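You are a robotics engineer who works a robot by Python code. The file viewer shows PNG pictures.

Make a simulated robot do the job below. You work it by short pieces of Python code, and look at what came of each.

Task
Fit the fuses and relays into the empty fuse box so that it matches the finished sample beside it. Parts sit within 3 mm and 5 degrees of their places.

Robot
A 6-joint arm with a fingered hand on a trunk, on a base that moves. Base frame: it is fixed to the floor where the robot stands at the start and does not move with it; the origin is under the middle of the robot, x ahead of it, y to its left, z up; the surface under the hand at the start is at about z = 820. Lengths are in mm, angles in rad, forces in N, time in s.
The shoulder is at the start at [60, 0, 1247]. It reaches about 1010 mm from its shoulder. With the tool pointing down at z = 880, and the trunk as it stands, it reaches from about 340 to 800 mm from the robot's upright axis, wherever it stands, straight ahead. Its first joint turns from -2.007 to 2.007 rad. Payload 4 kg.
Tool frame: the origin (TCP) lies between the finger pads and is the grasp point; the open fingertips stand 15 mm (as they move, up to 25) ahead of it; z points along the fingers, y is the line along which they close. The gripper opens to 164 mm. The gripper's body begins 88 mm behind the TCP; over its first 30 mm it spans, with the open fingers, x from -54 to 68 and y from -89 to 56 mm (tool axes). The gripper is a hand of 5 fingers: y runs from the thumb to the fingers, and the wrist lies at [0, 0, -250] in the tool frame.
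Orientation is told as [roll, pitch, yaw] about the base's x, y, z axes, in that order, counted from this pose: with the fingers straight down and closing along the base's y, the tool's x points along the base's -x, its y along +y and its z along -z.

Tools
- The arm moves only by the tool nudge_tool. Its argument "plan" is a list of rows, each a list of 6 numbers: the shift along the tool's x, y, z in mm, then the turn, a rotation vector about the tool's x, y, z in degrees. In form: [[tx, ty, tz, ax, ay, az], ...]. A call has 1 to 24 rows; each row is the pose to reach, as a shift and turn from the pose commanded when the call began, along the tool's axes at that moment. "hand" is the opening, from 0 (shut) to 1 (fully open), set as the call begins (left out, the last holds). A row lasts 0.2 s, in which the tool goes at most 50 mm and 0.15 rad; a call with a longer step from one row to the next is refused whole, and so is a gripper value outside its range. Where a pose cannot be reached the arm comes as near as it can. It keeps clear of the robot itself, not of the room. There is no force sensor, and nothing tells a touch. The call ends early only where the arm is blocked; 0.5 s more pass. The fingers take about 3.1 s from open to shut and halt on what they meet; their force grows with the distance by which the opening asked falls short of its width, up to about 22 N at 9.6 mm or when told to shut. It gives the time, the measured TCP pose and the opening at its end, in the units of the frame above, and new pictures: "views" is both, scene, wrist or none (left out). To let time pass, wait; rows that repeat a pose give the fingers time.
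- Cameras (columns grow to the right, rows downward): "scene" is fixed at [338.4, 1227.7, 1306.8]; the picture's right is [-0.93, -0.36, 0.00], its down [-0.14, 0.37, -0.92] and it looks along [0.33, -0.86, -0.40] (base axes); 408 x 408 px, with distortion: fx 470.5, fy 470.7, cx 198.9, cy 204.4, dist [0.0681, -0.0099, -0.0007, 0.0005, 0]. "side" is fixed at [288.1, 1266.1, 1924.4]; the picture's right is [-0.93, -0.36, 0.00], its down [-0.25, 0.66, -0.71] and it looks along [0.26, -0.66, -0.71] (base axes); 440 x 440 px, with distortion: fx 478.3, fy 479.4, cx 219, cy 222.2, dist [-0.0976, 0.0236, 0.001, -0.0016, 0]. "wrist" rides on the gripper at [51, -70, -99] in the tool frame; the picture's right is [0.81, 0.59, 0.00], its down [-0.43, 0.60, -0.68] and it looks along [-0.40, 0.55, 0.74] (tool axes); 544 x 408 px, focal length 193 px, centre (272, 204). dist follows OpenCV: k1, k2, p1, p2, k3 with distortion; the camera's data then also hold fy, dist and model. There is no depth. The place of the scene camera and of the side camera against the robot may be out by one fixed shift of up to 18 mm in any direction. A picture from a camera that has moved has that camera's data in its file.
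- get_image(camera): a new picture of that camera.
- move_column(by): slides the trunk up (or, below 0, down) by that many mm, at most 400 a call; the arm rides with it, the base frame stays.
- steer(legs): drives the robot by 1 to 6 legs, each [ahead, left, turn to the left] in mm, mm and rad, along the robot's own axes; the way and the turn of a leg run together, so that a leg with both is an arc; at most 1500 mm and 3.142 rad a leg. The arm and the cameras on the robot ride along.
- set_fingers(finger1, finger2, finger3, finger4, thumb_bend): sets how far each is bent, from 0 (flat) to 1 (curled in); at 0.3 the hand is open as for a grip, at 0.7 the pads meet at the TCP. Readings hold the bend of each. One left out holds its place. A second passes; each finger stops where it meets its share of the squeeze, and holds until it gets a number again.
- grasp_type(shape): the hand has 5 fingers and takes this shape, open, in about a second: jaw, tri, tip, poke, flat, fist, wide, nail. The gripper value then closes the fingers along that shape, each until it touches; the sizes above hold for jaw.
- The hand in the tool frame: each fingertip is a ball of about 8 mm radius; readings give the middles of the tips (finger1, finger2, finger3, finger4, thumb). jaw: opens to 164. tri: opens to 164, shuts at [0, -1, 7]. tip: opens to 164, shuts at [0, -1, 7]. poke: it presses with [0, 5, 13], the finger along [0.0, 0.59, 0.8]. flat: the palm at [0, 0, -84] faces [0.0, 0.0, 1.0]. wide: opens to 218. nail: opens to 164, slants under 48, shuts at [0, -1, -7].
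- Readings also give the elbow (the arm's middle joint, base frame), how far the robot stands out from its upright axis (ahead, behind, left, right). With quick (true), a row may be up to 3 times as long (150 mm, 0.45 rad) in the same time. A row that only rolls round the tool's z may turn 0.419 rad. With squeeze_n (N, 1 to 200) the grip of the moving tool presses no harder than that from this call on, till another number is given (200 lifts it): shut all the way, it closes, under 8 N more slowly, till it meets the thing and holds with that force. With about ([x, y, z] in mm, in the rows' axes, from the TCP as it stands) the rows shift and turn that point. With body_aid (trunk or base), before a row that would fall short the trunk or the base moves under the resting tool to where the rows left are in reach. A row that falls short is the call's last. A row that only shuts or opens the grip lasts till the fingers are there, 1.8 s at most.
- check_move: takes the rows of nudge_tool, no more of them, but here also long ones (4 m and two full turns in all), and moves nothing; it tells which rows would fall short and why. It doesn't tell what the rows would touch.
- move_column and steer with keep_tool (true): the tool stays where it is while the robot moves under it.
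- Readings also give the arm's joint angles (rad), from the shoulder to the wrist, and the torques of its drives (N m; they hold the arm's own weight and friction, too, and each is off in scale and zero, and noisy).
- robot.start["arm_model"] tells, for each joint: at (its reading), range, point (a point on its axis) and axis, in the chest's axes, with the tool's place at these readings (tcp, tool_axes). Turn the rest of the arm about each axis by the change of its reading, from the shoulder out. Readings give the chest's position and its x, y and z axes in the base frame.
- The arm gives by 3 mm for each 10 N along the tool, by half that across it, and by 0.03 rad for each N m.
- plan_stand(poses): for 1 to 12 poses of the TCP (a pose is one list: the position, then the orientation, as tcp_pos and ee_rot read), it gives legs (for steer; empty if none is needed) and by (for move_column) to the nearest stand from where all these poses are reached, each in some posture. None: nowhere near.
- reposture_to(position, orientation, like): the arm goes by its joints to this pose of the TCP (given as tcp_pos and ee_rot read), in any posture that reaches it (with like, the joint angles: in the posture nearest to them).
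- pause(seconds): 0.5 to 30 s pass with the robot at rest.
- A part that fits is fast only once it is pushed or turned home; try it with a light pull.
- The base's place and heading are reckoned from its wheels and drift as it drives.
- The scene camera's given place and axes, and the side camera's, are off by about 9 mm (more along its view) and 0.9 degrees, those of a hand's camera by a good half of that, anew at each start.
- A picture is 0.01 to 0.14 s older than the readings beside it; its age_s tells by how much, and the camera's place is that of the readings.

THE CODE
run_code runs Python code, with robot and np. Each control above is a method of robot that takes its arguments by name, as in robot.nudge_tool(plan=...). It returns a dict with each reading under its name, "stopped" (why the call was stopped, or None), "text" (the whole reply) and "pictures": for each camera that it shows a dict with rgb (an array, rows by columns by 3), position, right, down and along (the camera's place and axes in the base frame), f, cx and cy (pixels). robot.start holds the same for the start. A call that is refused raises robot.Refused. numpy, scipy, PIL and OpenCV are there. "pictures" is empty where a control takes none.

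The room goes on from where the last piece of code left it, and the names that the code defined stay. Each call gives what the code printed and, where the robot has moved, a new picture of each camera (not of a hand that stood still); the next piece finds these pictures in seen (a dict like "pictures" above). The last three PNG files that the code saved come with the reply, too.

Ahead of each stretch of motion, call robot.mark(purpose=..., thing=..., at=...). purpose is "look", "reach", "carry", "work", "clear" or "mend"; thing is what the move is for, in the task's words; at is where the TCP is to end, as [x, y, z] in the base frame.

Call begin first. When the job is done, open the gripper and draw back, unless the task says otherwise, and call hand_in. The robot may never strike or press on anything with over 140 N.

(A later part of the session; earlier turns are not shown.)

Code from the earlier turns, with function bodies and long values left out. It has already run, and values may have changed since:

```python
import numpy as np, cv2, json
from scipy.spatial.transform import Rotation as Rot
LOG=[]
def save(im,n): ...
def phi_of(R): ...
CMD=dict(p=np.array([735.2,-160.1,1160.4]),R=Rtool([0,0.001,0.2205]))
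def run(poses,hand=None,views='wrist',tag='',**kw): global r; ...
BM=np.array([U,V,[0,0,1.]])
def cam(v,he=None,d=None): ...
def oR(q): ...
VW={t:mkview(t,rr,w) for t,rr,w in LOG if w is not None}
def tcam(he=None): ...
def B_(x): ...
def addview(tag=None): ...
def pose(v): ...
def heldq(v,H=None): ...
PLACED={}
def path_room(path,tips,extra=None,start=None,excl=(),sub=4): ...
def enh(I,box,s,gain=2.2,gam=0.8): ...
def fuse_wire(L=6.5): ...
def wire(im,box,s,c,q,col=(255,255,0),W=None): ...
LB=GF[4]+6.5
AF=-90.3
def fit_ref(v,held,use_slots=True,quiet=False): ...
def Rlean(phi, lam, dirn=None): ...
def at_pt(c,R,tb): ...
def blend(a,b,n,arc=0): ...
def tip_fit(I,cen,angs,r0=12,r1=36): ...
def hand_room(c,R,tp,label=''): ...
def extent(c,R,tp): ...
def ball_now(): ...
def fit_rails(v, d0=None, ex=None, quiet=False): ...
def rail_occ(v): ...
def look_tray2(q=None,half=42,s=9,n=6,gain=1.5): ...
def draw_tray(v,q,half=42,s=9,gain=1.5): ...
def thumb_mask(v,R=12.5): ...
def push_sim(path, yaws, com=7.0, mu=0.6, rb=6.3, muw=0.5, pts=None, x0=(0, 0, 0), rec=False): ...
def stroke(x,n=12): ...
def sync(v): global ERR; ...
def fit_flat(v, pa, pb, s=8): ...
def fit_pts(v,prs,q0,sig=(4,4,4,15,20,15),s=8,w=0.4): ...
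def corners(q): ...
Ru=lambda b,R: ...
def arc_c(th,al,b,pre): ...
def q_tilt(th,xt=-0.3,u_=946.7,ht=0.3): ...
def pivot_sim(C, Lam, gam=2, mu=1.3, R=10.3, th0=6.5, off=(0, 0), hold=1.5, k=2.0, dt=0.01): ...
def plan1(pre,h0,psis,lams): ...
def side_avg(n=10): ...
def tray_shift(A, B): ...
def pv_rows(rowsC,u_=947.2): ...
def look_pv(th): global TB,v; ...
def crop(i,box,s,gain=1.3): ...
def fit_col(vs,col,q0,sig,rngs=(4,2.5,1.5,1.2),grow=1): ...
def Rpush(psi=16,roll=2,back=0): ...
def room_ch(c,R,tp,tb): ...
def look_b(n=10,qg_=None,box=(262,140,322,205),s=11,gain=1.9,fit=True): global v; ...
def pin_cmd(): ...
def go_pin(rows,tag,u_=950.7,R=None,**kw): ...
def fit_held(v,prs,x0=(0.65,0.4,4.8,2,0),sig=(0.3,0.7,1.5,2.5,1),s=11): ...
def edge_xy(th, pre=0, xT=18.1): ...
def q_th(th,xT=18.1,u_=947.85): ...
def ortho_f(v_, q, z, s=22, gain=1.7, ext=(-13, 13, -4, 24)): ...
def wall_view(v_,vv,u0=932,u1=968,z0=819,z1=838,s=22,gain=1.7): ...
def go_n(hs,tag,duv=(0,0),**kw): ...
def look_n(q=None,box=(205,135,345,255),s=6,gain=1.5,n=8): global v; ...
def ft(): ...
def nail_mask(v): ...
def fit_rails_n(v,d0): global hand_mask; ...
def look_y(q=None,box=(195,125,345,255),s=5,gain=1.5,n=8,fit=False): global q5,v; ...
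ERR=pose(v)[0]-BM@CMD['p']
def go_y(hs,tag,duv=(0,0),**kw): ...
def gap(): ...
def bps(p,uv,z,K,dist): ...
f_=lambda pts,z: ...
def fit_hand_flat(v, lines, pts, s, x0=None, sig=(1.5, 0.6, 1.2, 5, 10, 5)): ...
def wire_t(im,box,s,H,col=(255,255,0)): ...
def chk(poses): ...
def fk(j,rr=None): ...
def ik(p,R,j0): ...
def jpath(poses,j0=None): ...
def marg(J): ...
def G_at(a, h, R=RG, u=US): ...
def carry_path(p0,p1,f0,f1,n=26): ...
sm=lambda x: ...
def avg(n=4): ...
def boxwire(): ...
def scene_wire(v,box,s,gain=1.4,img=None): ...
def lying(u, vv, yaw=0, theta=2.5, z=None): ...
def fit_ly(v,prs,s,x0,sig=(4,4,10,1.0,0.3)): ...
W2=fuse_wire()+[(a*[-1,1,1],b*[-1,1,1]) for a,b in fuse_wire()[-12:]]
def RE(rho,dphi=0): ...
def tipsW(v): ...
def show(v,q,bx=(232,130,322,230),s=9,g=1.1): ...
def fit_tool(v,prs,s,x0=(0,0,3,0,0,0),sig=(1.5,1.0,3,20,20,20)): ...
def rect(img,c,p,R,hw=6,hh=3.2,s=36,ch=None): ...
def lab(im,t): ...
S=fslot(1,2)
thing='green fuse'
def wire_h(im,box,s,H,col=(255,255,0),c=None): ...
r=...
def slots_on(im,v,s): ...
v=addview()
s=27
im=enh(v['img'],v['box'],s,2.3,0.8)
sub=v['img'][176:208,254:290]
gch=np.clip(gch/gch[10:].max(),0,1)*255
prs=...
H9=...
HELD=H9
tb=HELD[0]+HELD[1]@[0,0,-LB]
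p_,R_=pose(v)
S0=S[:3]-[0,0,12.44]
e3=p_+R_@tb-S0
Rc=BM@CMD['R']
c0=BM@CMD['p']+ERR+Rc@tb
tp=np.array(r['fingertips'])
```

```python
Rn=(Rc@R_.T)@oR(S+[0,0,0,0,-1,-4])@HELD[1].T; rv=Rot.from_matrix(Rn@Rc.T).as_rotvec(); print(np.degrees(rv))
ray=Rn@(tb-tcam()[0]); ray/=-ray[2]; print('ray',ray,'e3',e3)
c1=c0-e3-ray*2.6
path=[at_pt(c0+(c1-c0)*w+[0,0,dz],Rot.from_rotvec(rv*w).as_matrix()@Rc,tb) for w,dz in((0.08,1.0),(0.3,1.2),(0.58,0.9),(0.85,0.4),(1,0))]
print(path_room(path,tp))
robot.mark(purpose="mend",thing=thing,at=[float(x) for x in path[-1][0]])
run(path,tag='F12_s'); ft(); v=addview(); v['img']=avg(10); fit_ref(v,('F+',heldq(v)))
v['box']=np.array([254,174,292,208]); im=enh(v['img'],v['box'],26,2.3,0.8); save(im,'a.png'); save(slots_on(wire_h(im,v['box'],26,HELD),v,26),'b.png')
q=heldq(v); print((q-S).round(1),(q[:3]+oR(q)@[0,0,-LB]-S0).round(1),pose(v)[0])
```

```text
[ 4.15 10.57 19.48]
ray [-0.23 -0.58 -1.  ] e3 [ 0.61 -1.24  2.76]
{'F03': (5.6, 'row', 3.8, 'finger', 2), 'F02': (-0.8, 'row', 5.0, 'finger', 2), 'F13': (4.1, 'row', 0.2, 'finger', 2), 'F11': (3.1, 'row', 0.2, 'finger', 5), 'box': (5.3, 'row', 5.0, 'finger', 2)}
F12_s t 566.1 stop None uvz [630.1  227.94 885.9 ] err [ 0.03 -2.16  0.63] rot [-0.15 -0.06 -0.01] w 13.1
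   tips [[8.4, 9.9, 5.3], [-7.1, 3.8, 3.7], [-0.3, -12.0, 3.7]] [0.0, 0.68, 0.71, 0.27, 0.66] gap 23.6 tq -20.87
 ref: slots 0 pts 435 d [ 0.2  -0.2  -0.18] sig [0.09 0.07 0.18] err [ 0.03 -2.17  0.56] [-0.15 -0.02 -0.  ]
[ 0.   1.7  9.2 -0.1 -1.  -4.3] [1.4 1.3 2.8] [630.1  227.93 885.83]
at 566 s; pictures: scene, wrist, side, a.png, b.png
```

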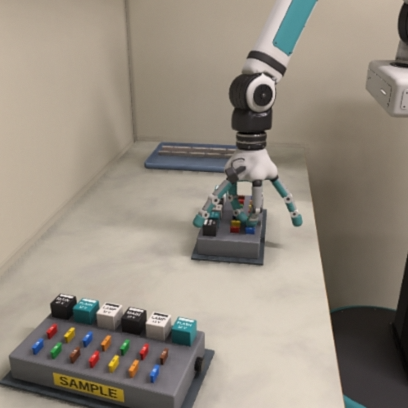

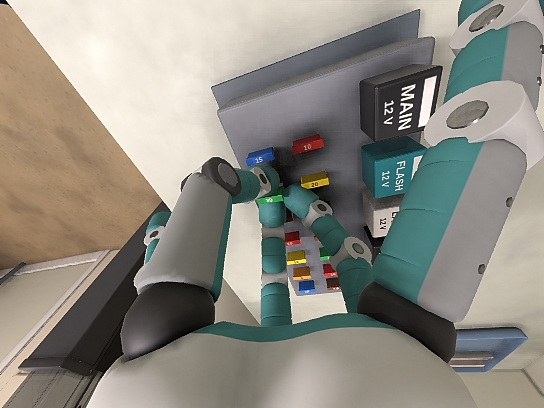

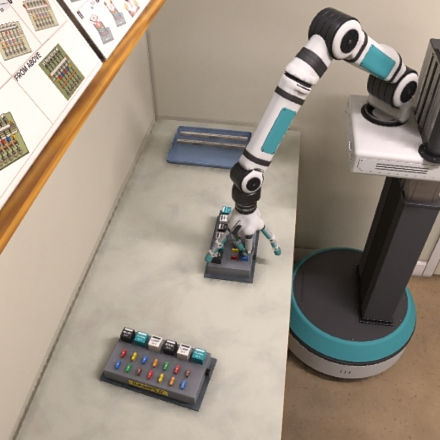

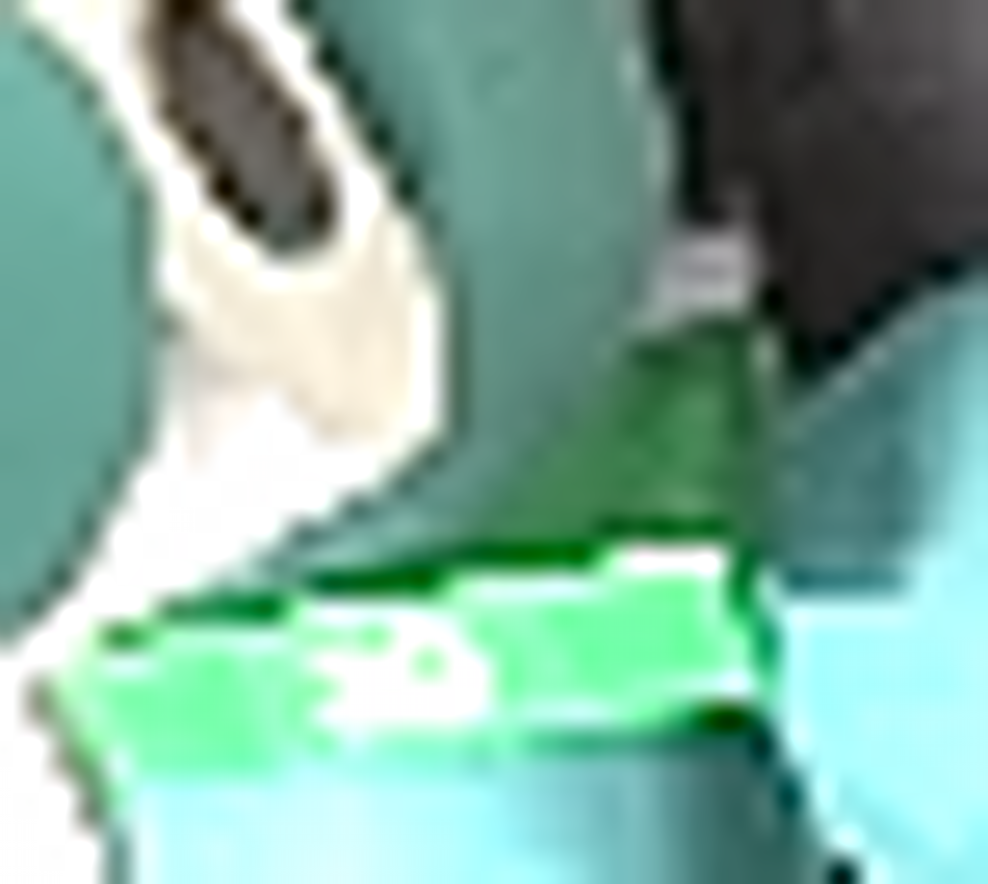

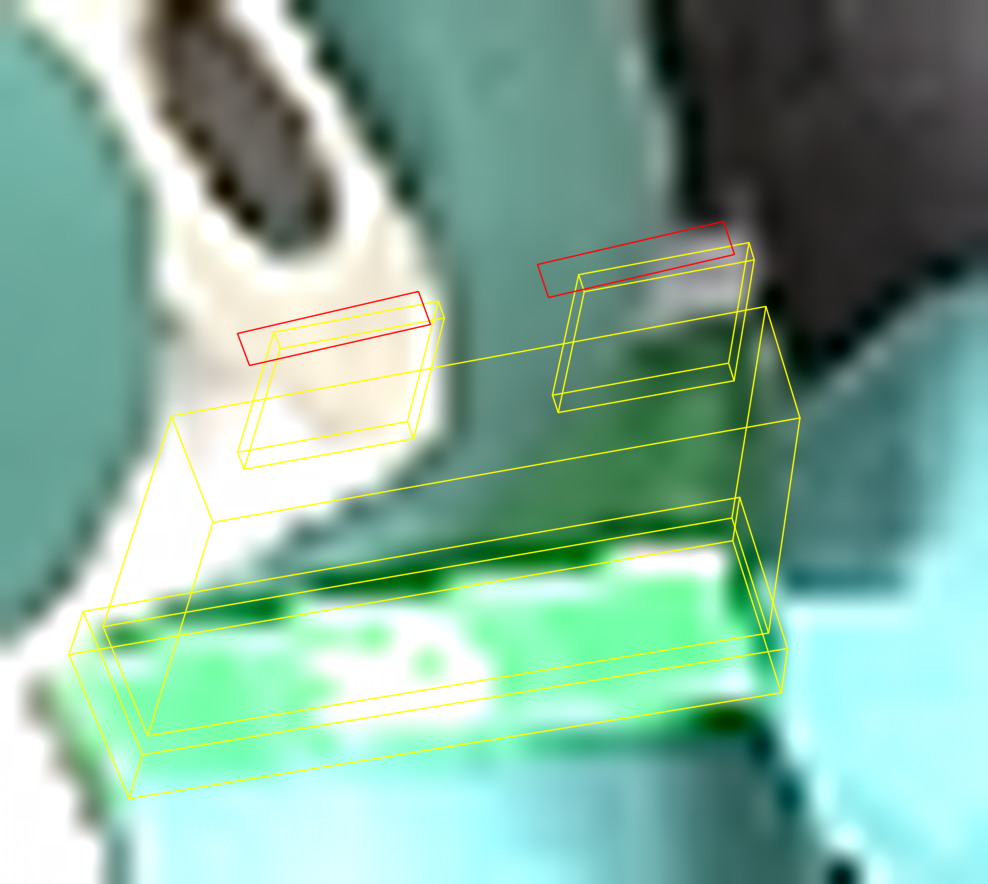

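```python
p_,R_=pose(v); e3=p_+R_@tb-S0
robot.mark(purpose="work",thing=thing,at=[float(x) for x in CMD['p']+B_(-e3-[0,0,3.5])])
run([(CMD['p']+B_(-e3+d),CMD['R']) for d in(-ray*1.8,-ray*0.8,ray*0.1,ray*0.1+[0,0,-0.8])],tag='F12_m'); ft(); v=addview(); v['img']=avg(10); fit_ref(v,('F+',heldq(v)))
v['box']=np.array([254,174,292,208]); im=enh(v['img'],v['box'],26,2.3,0.8); save(im,'a.png'); save(slots_on(wire_h(im,v['box'],26,HELD),v,26),'b.png')
q=heldq(v); print((q-S).round(1),(q[:3]+oR(q)@[0,0,-LB]-S0).round(1),pose(v)[0])
```

```text
F12_m t 567.4 stop None uvz [629.48 226.54 882.2 ] err [ 0.86 -2.18  0.62] rot [-0.15 -0.06 -0.12] w 13.2
   tips [[8.2, 9.5, 6.2], [-7.1, 3.8, 3.7], [-0.3, -12.0, 3.7]] [0.0, 0.68, 0.71, 0.27, 0.66] gap 23.3 tq -20.54
 ref: slots 0 pts 434 d [-0.63  0.16 -0.62] sig [0.09 0.07 0.18] err [-0.05 -2.66  0.74] [-0.18 -0.04 -0.15]
[-1.5 -0.2  5.7 -0.2 -1.  -4.3] [-0.1 -0.6 -0.7] [628.57 226.06 882.32]
at 567 s; pictures: scene, wrist, side, a.png, b.png
```

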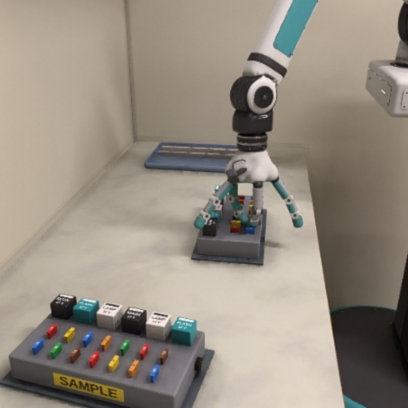

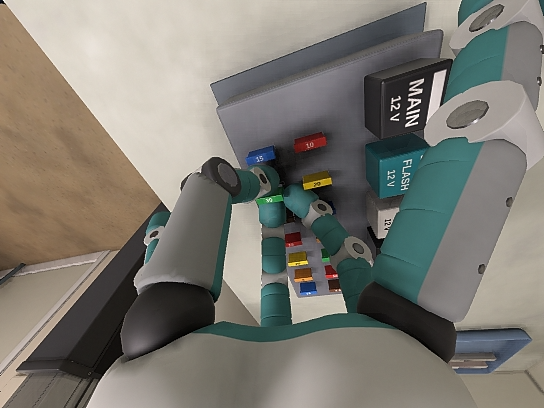

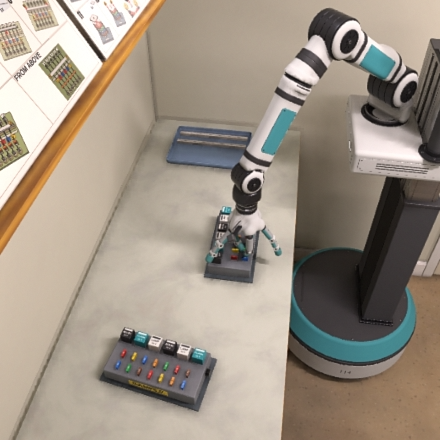

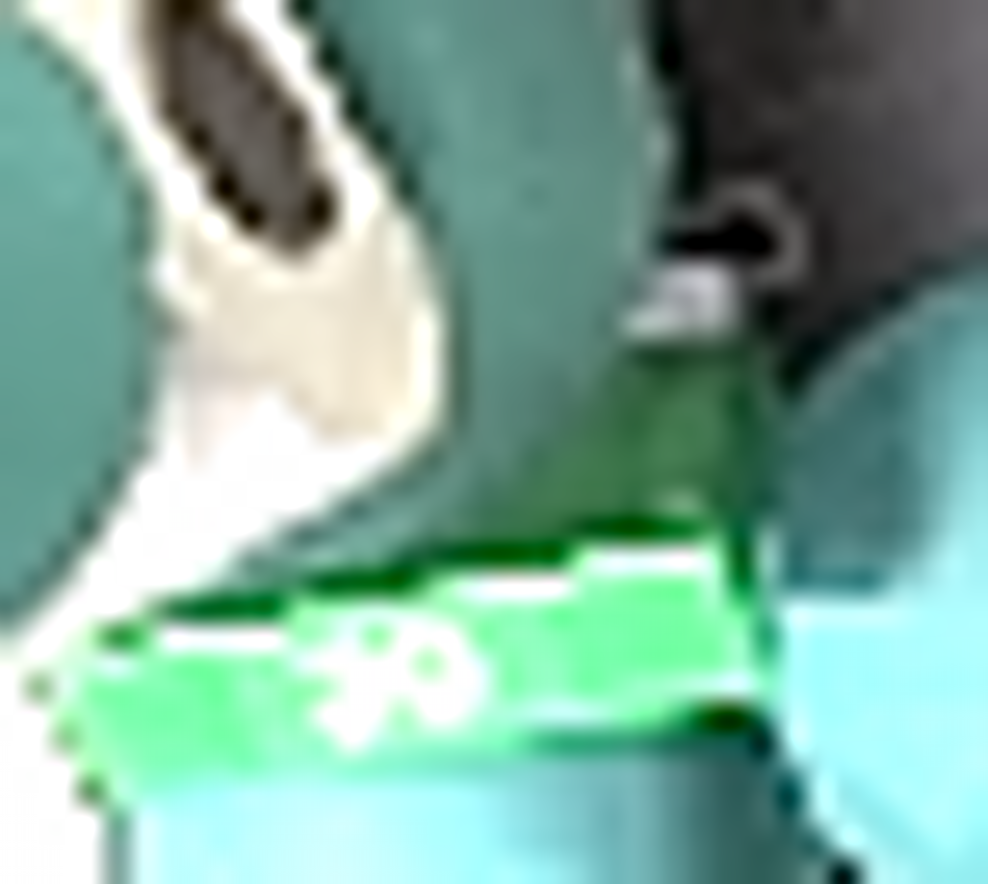

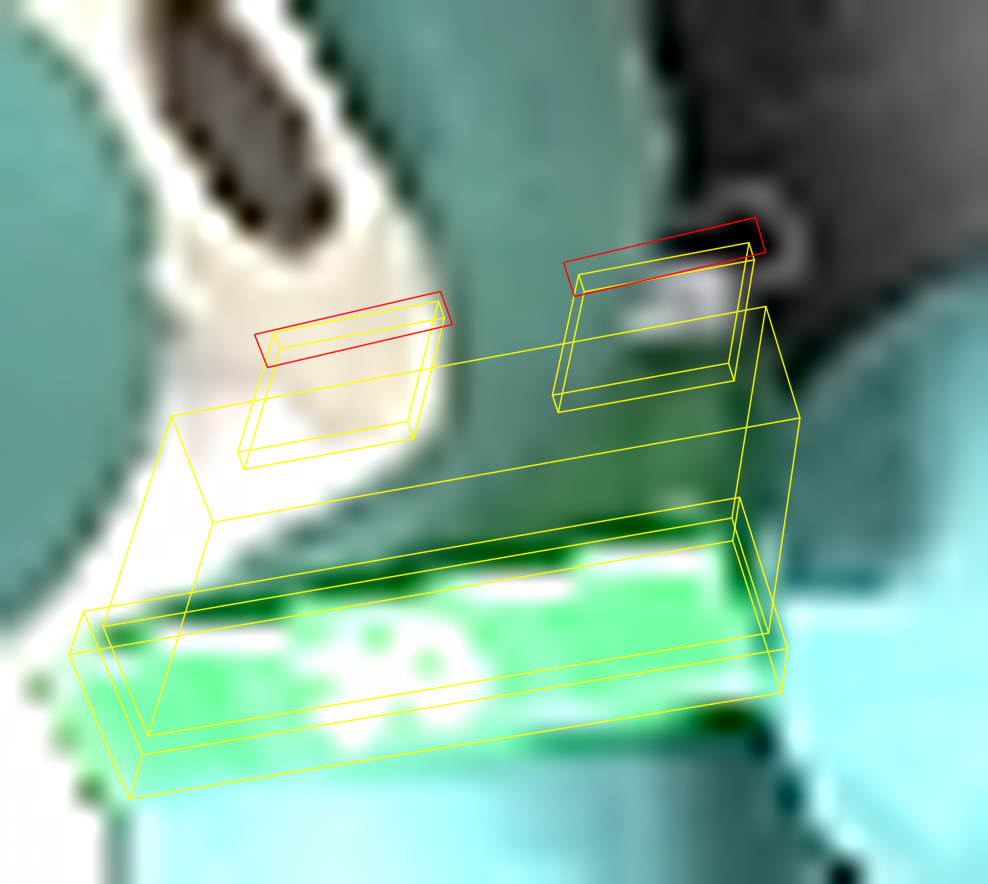

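```python
vb=v
run([(CMD['p']+B_(d),CMD['R']) for d in([0.2,0.25,-0.9],[0.4,0.4,-2.0],[0.5,0.4,-3.0])],tag='F12_n'); ft(); v=addview(); v['img']=avg(10); fit_ref(v,('F+',heldq(v)))
v['box']=np.array([254,174,292,208]); im=enh(v['img'],v['box'],26,2.3,0.8); save(im,'a.png'); save(slots_on(wire_h(im,v['box'],26,HELD),v,26),'b.png')
q=heldq(v); print((q-S).round(1),(q[:3]+oR(q)@[0,0,-LB]-S0).round(1),pose(v)[0])
```

```text
F12_n t 568.3 stop None uvz [629.83 225.84 880.4 ] err [ 0.71 -3.28  1.82] rot [-0.22 -0.21 -0.06] w 13.9
   tips [[6.5, 10.2, 4.9], [-7.1, 3.8, 3.7], [-0.3, -12.0, 3.7]] [0.0, 0.69, 0.71, 0.27, 0.66] gap 23.2 tq -18.53
 ref: slots 0 pts 420 d [-0.2   0.22  0.34] sig [0.09 0.07 0.22] err [ 0.31 -2.66  2.3 ] [-0.21 -0.16 -0.13]
[-0.7  0.2  4.3 -0.2 -1.1 -4.4] [ 0.8 -0.2 -2.2] [629.43 226.46 880.88]
at 568 s; pictures: scene, wrist, side, a.png, b.png
```

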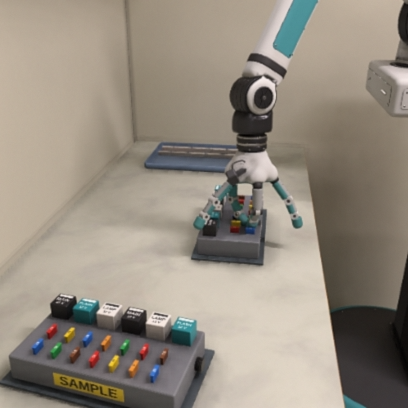

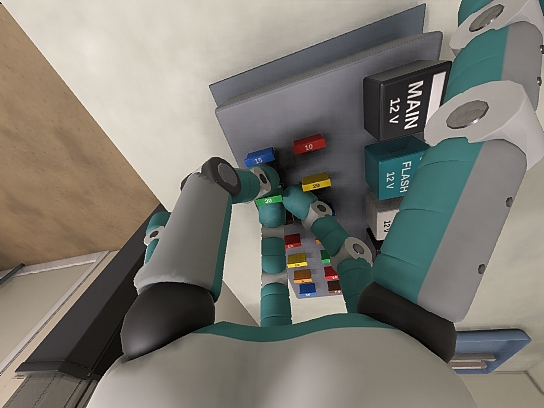

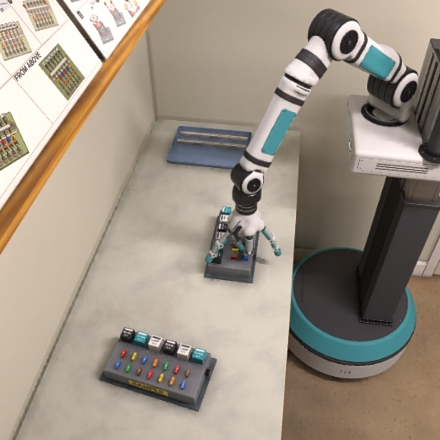

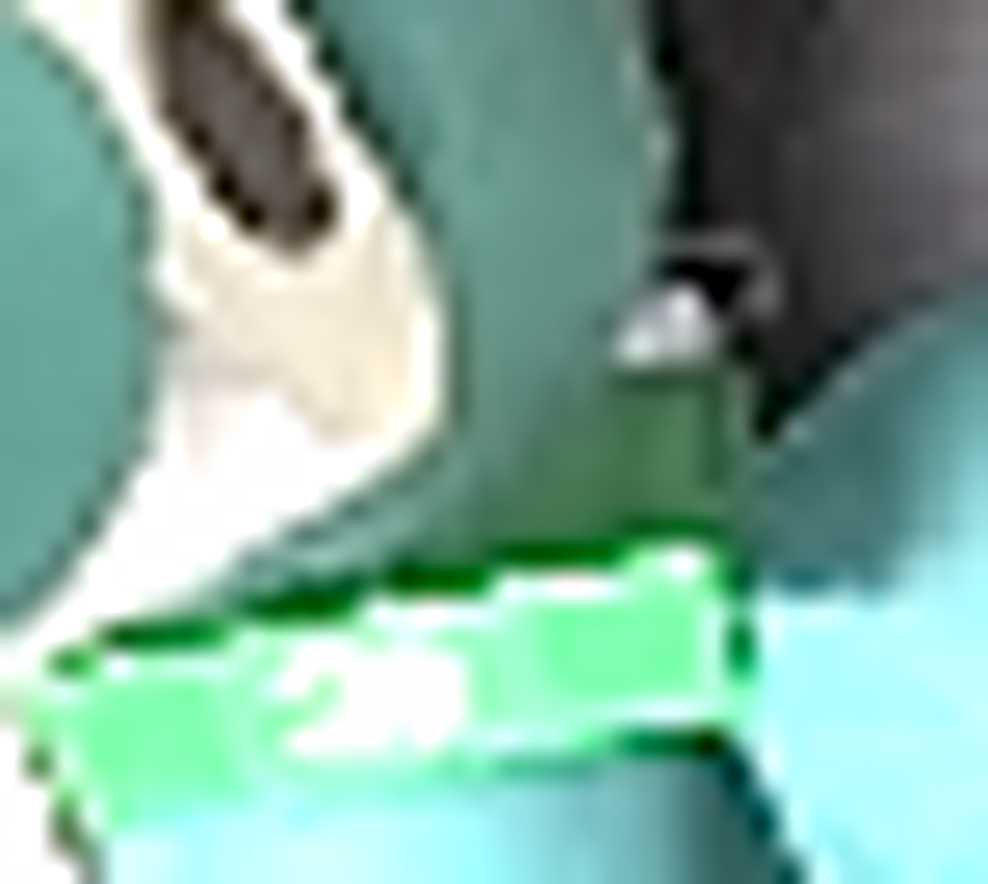

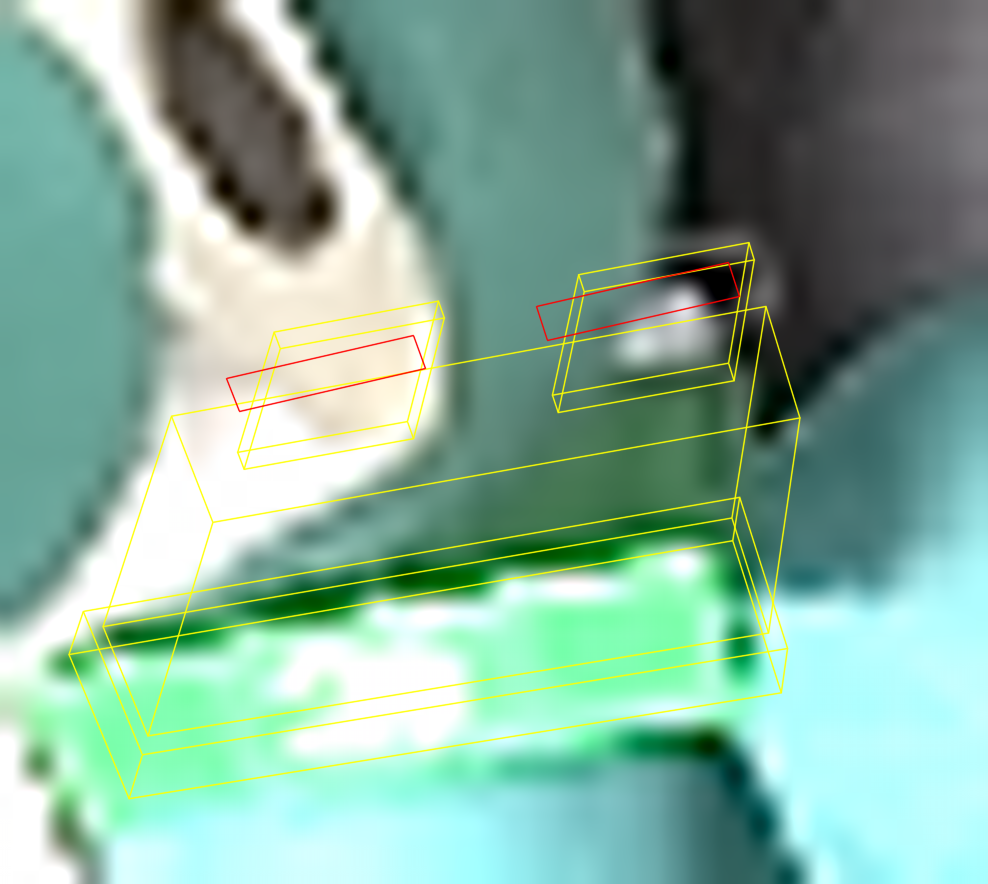

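```python
p_,R_=pose(v); ERR[:]=[-0.2,-2.3,0.6]
Rc=BM@CMD['R']; pc=BM@CMD['p']+ERR
TG=np.array([-0.4,-3.2,2.8]); Rg=Rlean(AF+9,6,180); cg=S[:3]+[0,-0.2,5.9]
c0=pc+Rc@TG; rv=Rot.from_matrix(Rg@Rc.T).as_rotvec(); print(np.degrees(rv),c0,cg,'TCP',cg-Rg@TG)
path=[at_pt(c0+(cg-c0)*[a,a,b],Rot.from_rotvec(rv*w).as_matrix()@Rc,TG) for a,b,w in((0.0,0.3,0),(0.3,0.65,0.2),(0.7,0.9,0.6),(1,1,1))]
tp=np.array([[112,-36,-10],[10,12.2,5.5],[-8.7,6.2,4],[-95,-31,2],[0,-14.5,4]])
for i in range(4):
    Ri=BM@path[i][1]; T=BM@path[i][0]+ERR+tp[[1,2,4]]@Ri.T; print((T-S0).round(1).tolist(),path_room(path[i:i+1],tp,start=path[i]))
robot.mark(purpose="mend",thing=thing,at=[float(x) for x in path[-1][0]])
```

```text
[ -5.21  -7.1  -10.32] [627.44 229.98 876.72] [626.27 228.22 883.33] TCP [626.85 225.12 886.2 ]
[[15.9, -9.3, 9.5], [-3.7, -9.8, 11.5], [-2.1, 12.5, 13.7]] {'R1': (6.2, 'row', 1.0, 'finger', 1), 'F03': (-0.3, 'row', 1.0, 'finger', 2), 'F02': (-0.1, 'row', 1.0, 'finger', 2), 'F13': (-2.9, 'row', 0.2, 'finger', 3), 'F11': (-0.2, 'row', 0.2, 'finger', 5), 'box': (-0.2, 'row', 1.0, 'finger', 2)}
[[15.2, -10.5, 12.4], [-4.4, -10.2, 13.9], [-2.0, 12.0, 15.7]] {'R1': (6.3, 'row', 1.0, 'finger', 1), 'F03': (0.9, 'row', 0.2, 'finger', 2), 'F02': (1.2, 'row', 0.2, 'finger', 2), 'F13': (-0.8, 'row', 1.0, 'finger', 3), 'F11': (1.3, 'row', 0.2, 'finger', 5), 'box': (2.7, 'row', 0.2, 'finger', 2)}
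[[14.0, -12.3, 15.2], [-5.6, -10.6, 15.7], [-1.7, 11.5, 16.8]] {'R1': (7.4, 'row', 0.2, 'finger', 1), 'F03': (2.0, 'row', 0.2, 'finger', 2), 'F02': (3.8, 'row', 1.0, 'finger', 2), 'F13': (0.9, 'row', 1.0, 'finger', 3), 'F11': (2.1, 'row', 1.0, 'finger', 5), 'box': (5.6, 'row', 1.0, 'finger', 2)}
[[12.8, -13.8, 17.0], [-6.6, -10.7, 16.4], [-1.2, 11.0, 17.0]] {'F03': (3.3, 'row', 0.2, 'finger', 2), 'F02': (6.2, 'row', 0.2, 'finger', 2), 'F13': (1.8, 'row', 0.2, 'finger', 3), 'F11': (2.1, 'row', 0.2, 'finger', 5), 'box': (6.8, 'row', 1.0, 'finger', 3)}
at 568 s; pictures: none, as the robot has not moved
```

```python
cg=S[:3]+[0,-0.2,5.1]
path=[at_pt(c0+(cg-c0)*[a,a,b],Rot.from_rotvec(rv*w).as_matrix()@Rc,TG) for a,b,w in((0.0,0.33,0),(0.3,0.68,0.2),(0.7,0.92,0.6),(1,1,1))]
run(path,hand=0.118,tag='F12_o2'); ft(); v=addview(); v['img']=avg(10); fit_ref(v,('F+',S+[0,0,6,0,0,0]))
v['box']=np.array([252,168,296,208]); im=enh(v['img'],v['box'],22,2.0,0.8); save(im,'a.png'); save(slots_on(wire(im,v['box'],22,cam(v),S+[0,0,6,0,0,0],W=W2),v,22),'b.png'); print(pose(v)[0],(tipsW(v)[[1,2,4]]-S0).round(1))
```

```text
F12_o2 t 569.7 stop None uvz [627.57 226.25 885.6 ] err [ 0.52 -1.17  0.8 ] rot [-0.1  -0.16  0.05] w 19.2
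   tips [[9.9, 14.1, 8.0], [-9.8, 11.2, 5.3], [-0.4, -17.3, 5.4]] [0.0, 0.65, 0.67, 0.0, 0.65] gap 33.1 tq -20.02
 ref: slots 0 pts 558 d [-1.08  0.11 -0.8 ] sig [0.08 0.07 0.15] err [-0.13 -1.42  0.53] [-0.14 -0.1   0.1 ]
[626.92 226.   885.33] [[ 13.4 -14.9  13.7]
 [ -6.7 -15.   14.3]
 [ -1.8  14.6  14.6]]
at 570 s; pictures: scene, wrist, side, a.png, b.png
```

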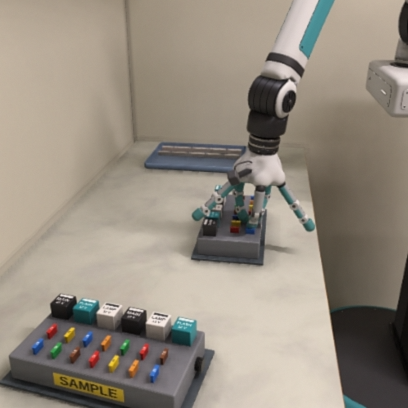

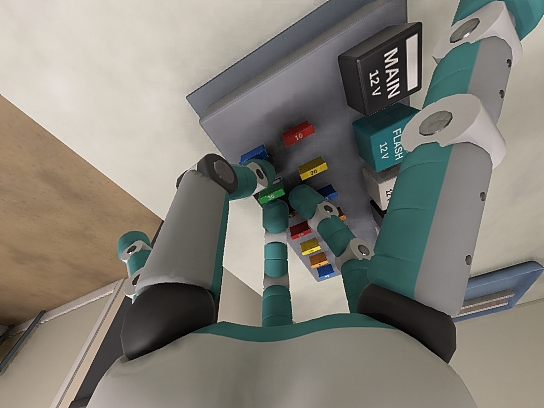

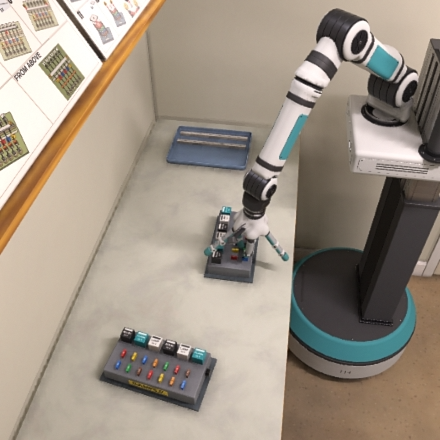

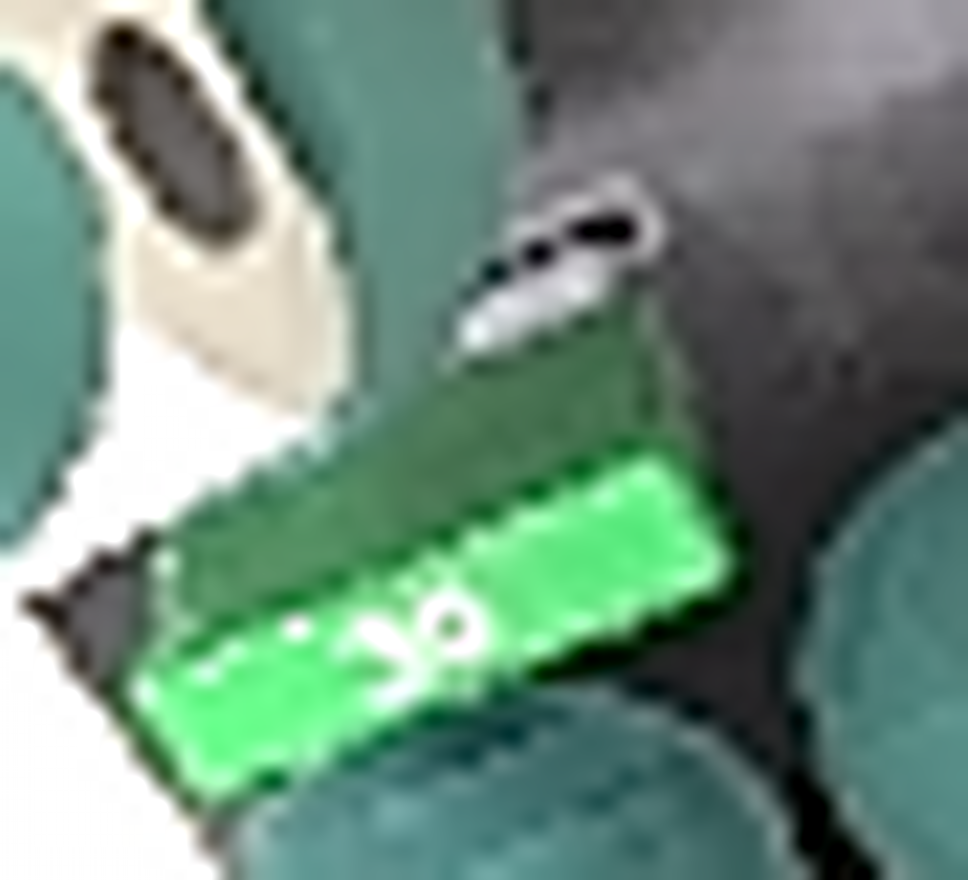

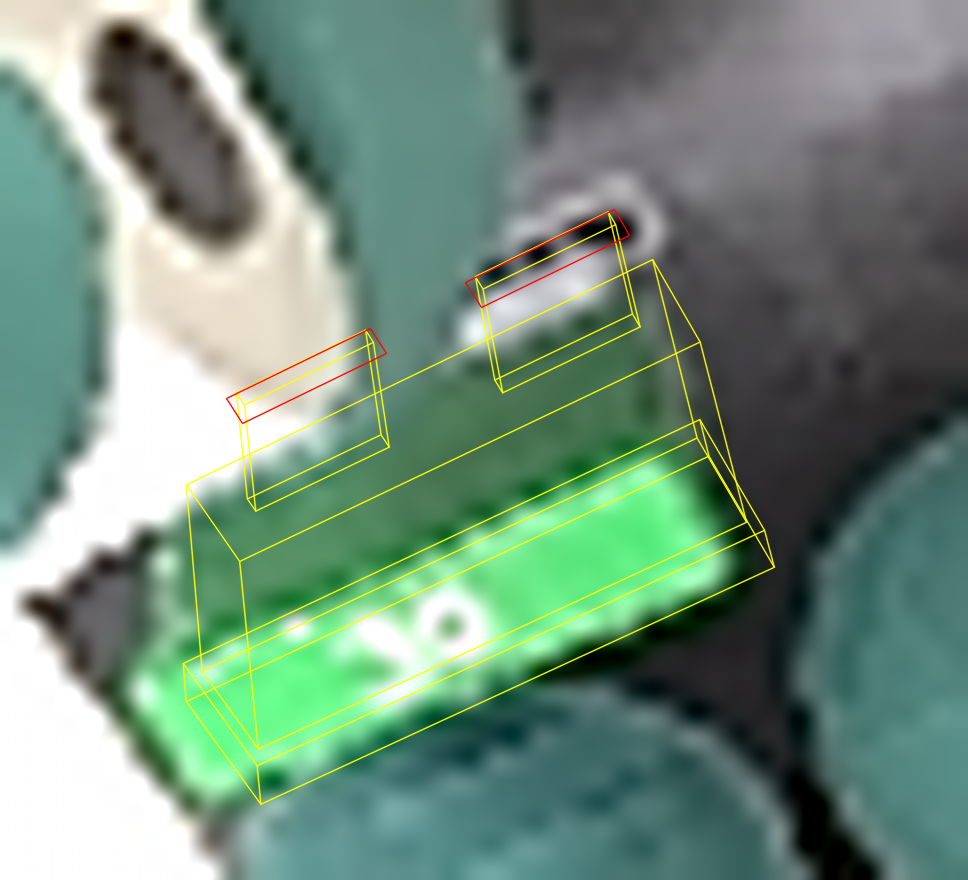

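```python
prs=[([9.3,2.45,0],(665,445)),([9.3,-2.45,0],(745,575)),([-9.3,-2.45,0],(210,815)),([-9.3,2.45,0],(122,680)),([8.9,1.85,-12.44],(635,292)),([-8.9,1.85,-12.44],(158,528))]
for z0,sg in((6.5,3),(6.5,0.05),(5.5,0.05),(4.5,0.05)):
    q=fit_pts(v,prs,S+[0,0,z0,0,0,0],sig=(4,4,sg,15,20,15),s=22); print('  ',(q-S).round(1),'blades at top level',[(q[:3]+oR(q)@[x_,0,-(q[2]-865)]-S0-[x_,0,0]).round(2) for x_ in(-4.78,4.78)])
qq=fit_col([v],'g',q,np.array([2,2,2,5,6,6]),rngs=(2,1.5,1.2)); print((qq-S).round(1))
for tg in('b1_r','o1_r','r2_r','y1_r'):
    vv=VW[tg]; print(tg,pose(vv)[0].round(1))
ims=[crop([j for j,l in enumerate(LOG) if l[0]==tg][-1],[252,160,296,200],11,2.0) for tg in('b1_r','o1_r','r2_r','y1_r')]
save(np.vstack([np.hstack(ims[:2]),np.hstack(ims[2:])]),'a.png')
v['box']=np.array([268,172,288,188]); save(enh(v['img'],v['box'],48,1.8,0.8),'b.png')
```

```text
[625.69 231.11 885.86  -1.45  -9.79   0.9 ] [ 0.2 -0.1 -0.4 -0.2 -0.3 -0.2  0.3  0.5  0.1  0.3  0.1 -0.3] [0.32 0.86 1.19 1.03 1.34 1.08]
   [-0.6  2.7  8.4 -1.2 -9.8  0.9] blades at top level [array([-0.98, -0.73,  0.4 ]), array([-0.99, -0.98,  0.25])]
[625.23 229.74 883.93  -1.75  -9.33   1.19] [ 0.1 -0.  -0.6 -0.2 -0.1 -0.4  0.6  0.4 -0.2  0.4  0.1 -0.3] [0.15 0.17 0.05 1.03 1.34 1.09]
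   [-1.   1.3  6.5 -1.5 -9.3  1.2] blades at top level [array([-1.52, -1.58,  0.37]), array([-1.53, -1.89,  0.17])]
[624.98 229.03 882.93  -1.9   -9.09   1.34] [ 0.1  0.1 -0.7 -0.2 -0.  -0.5  0.7  0.3 -0.3  0.5  0.2 -0.3] [0.15 0.17 0.05 1.05 1.35 1.1 ]
   [-1.3  0.6  5.5 -1.6 -9.1  1.3] blades at top level [array([-1.79, -2.04,  0.36]), array([-1.8 , -2.37,  0.13])]
[624.74 228.33 881.93  -2.04  -8.85   1.47] [-0.   0.1 -0.8 -0.2  0.1 -0.6  0.9  0.3 -0.4  0.6  0.2 -0.4] [0.15 0.18 0.05 1.06 1.37 1.11]
   [-1.5 -0.1  4.5 -1.8 -8.9  1.5] blades at top level [array([-2.05, -2.5 ,  0.34]), array([-2.06, -2.86,  0.1 ])]
 fit [624.84 228.53 883.    -2.82  -2.34   1.27] 19 rms 0.11 [0.49 0.95 1.22 2.65 1.41 3.65]
[-1.4  0.1  5.6 -2.5 -2.3  1.3]
b1_r [623.  254.7 901.1]
o1_r [622.4 114.  900.8]
r2_r [622.9 170.2 901.6]
y1_r [622.5 141.5 900.7]
at 570 s; pictures: a.png, b.png
```

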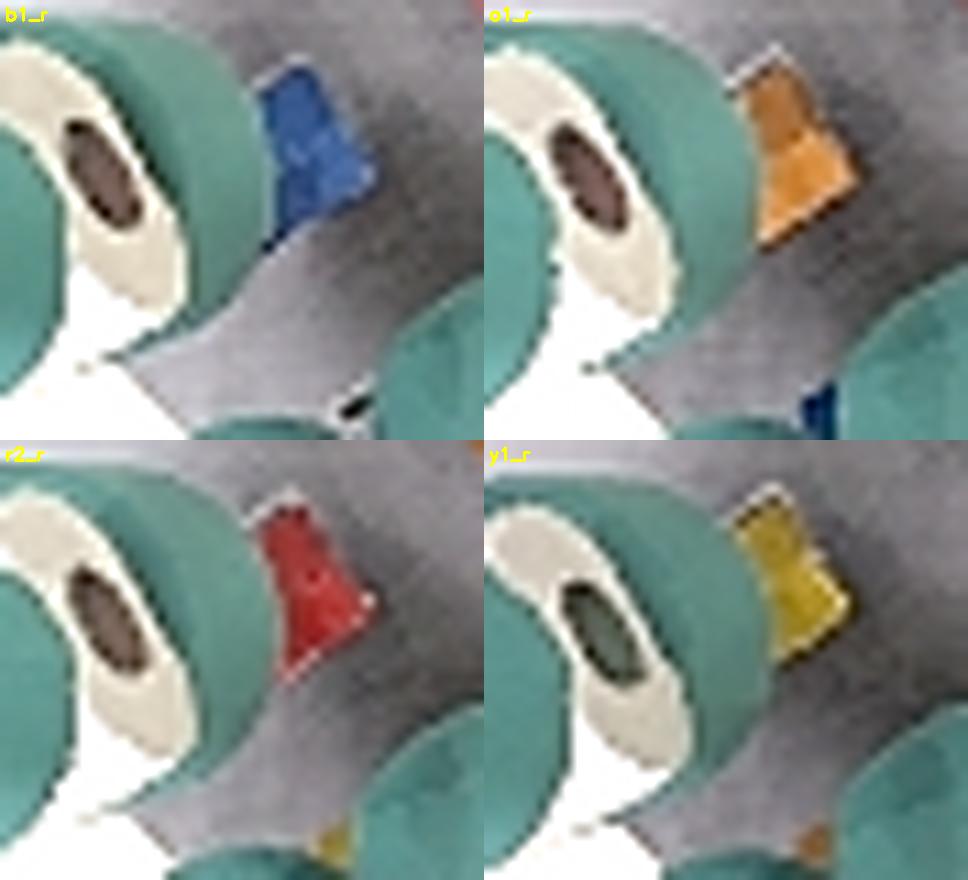

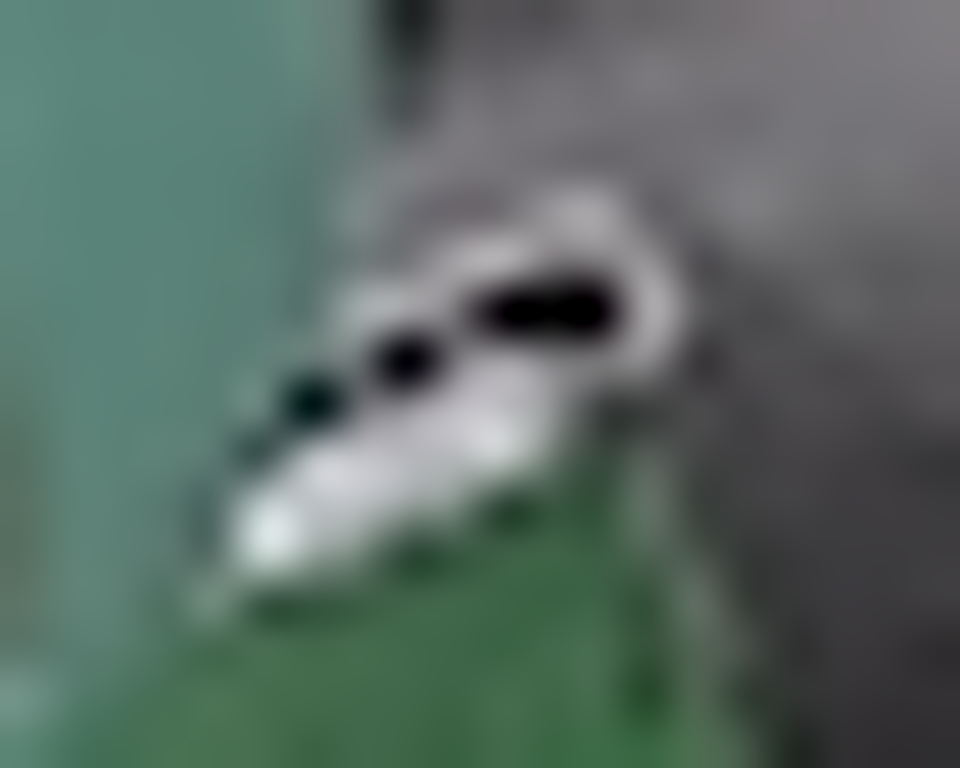

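```python
bx=np.array([245,150,345,215]); im=enh(v['img'],bx,10,1.6,0.8); im2=im
for k_ in('F02','F03','F11'): im2=wire(im2,bx,10,cam(v),PLACED[k_][1],(255,0,255),W=fuse_wire()[:24])
save(np.vstack([im,im2]),'a.png')
sc=np.mean([robot.get_image(camera='scene')['pictures']['scene']['rgb'] for _ in range(6)],0).astype(np.float32)
save(enh(sc,np.array([222,198,278,242]),17,1.3),'b.png')
```

```text
at 570 s; pictures: a.png, b.png
```

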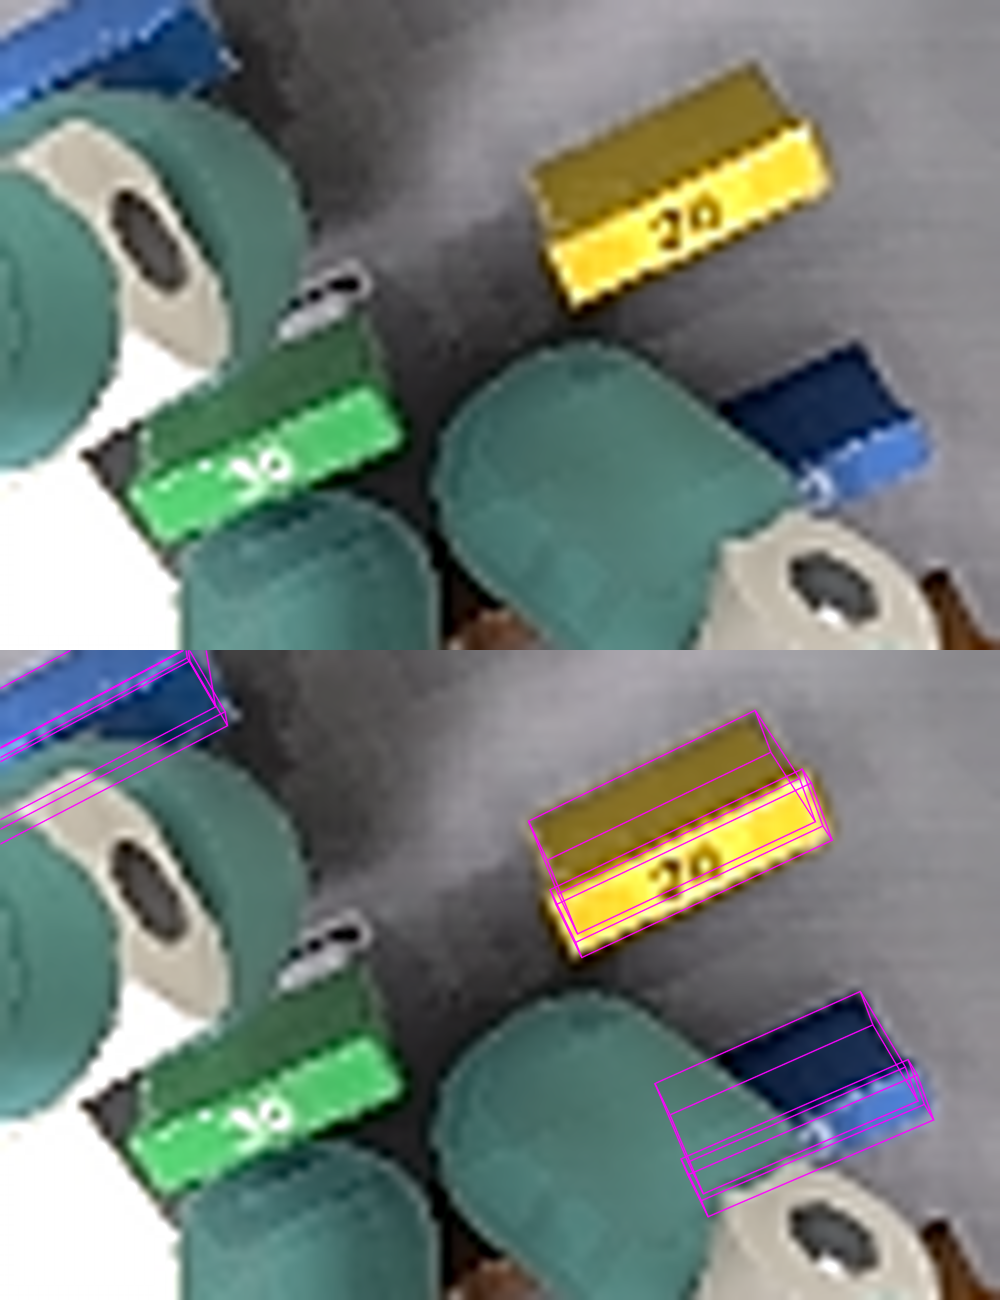

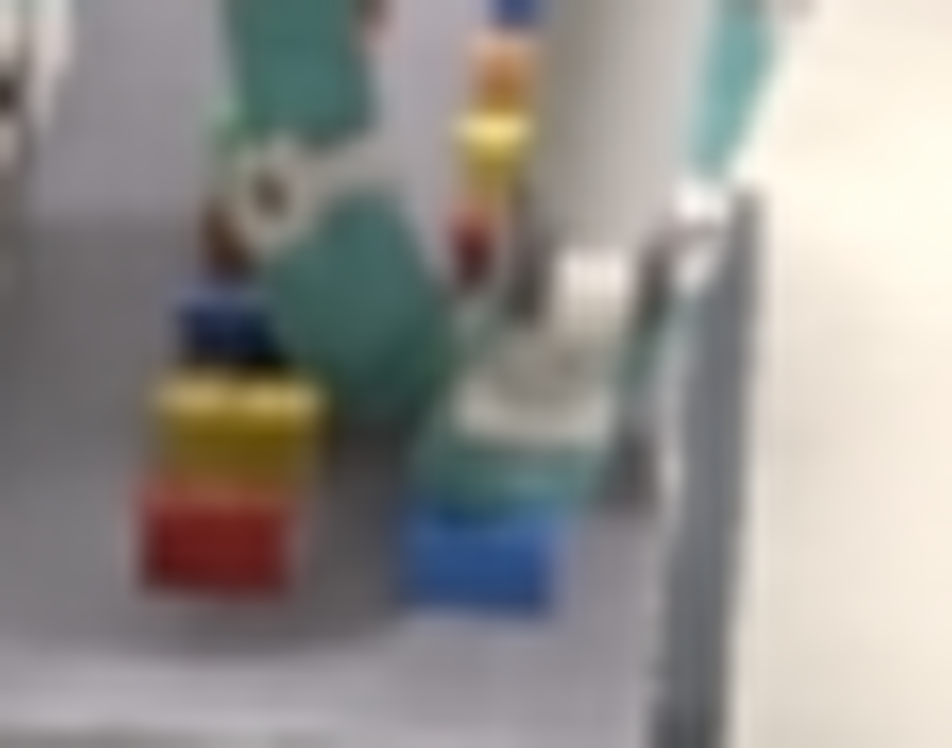

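```python
bx=np.array([228,132,283,177]); ims=[]
for tg in('F12_p','F12_i','F12_r','F12_o2'):
    vv=VW[tg]; im=enh(vv['img'],bx,9,1.6,0.8); im=wire(im,bx,9,cam(vv),PLACED['F11'][1],(255,0,255),W=fuse_wire()[:12]); cv2.putText(im,tg,(5,20),0,0.6,(255,255,0),2); ims.append(im)
save(np.vstack([np.hstack(ims[:2]),np.hstack(ims[2:])]),'a.png')
save(enh(v['img'],bx,17,1.6,0.8),'b.png'); print(r['joint torques'])
```

```text
[0.91, -20.02, 0.29, -5.7, -0.22, 0.28, -0.06]
at 570 s; pictures: a.png, b.png
```

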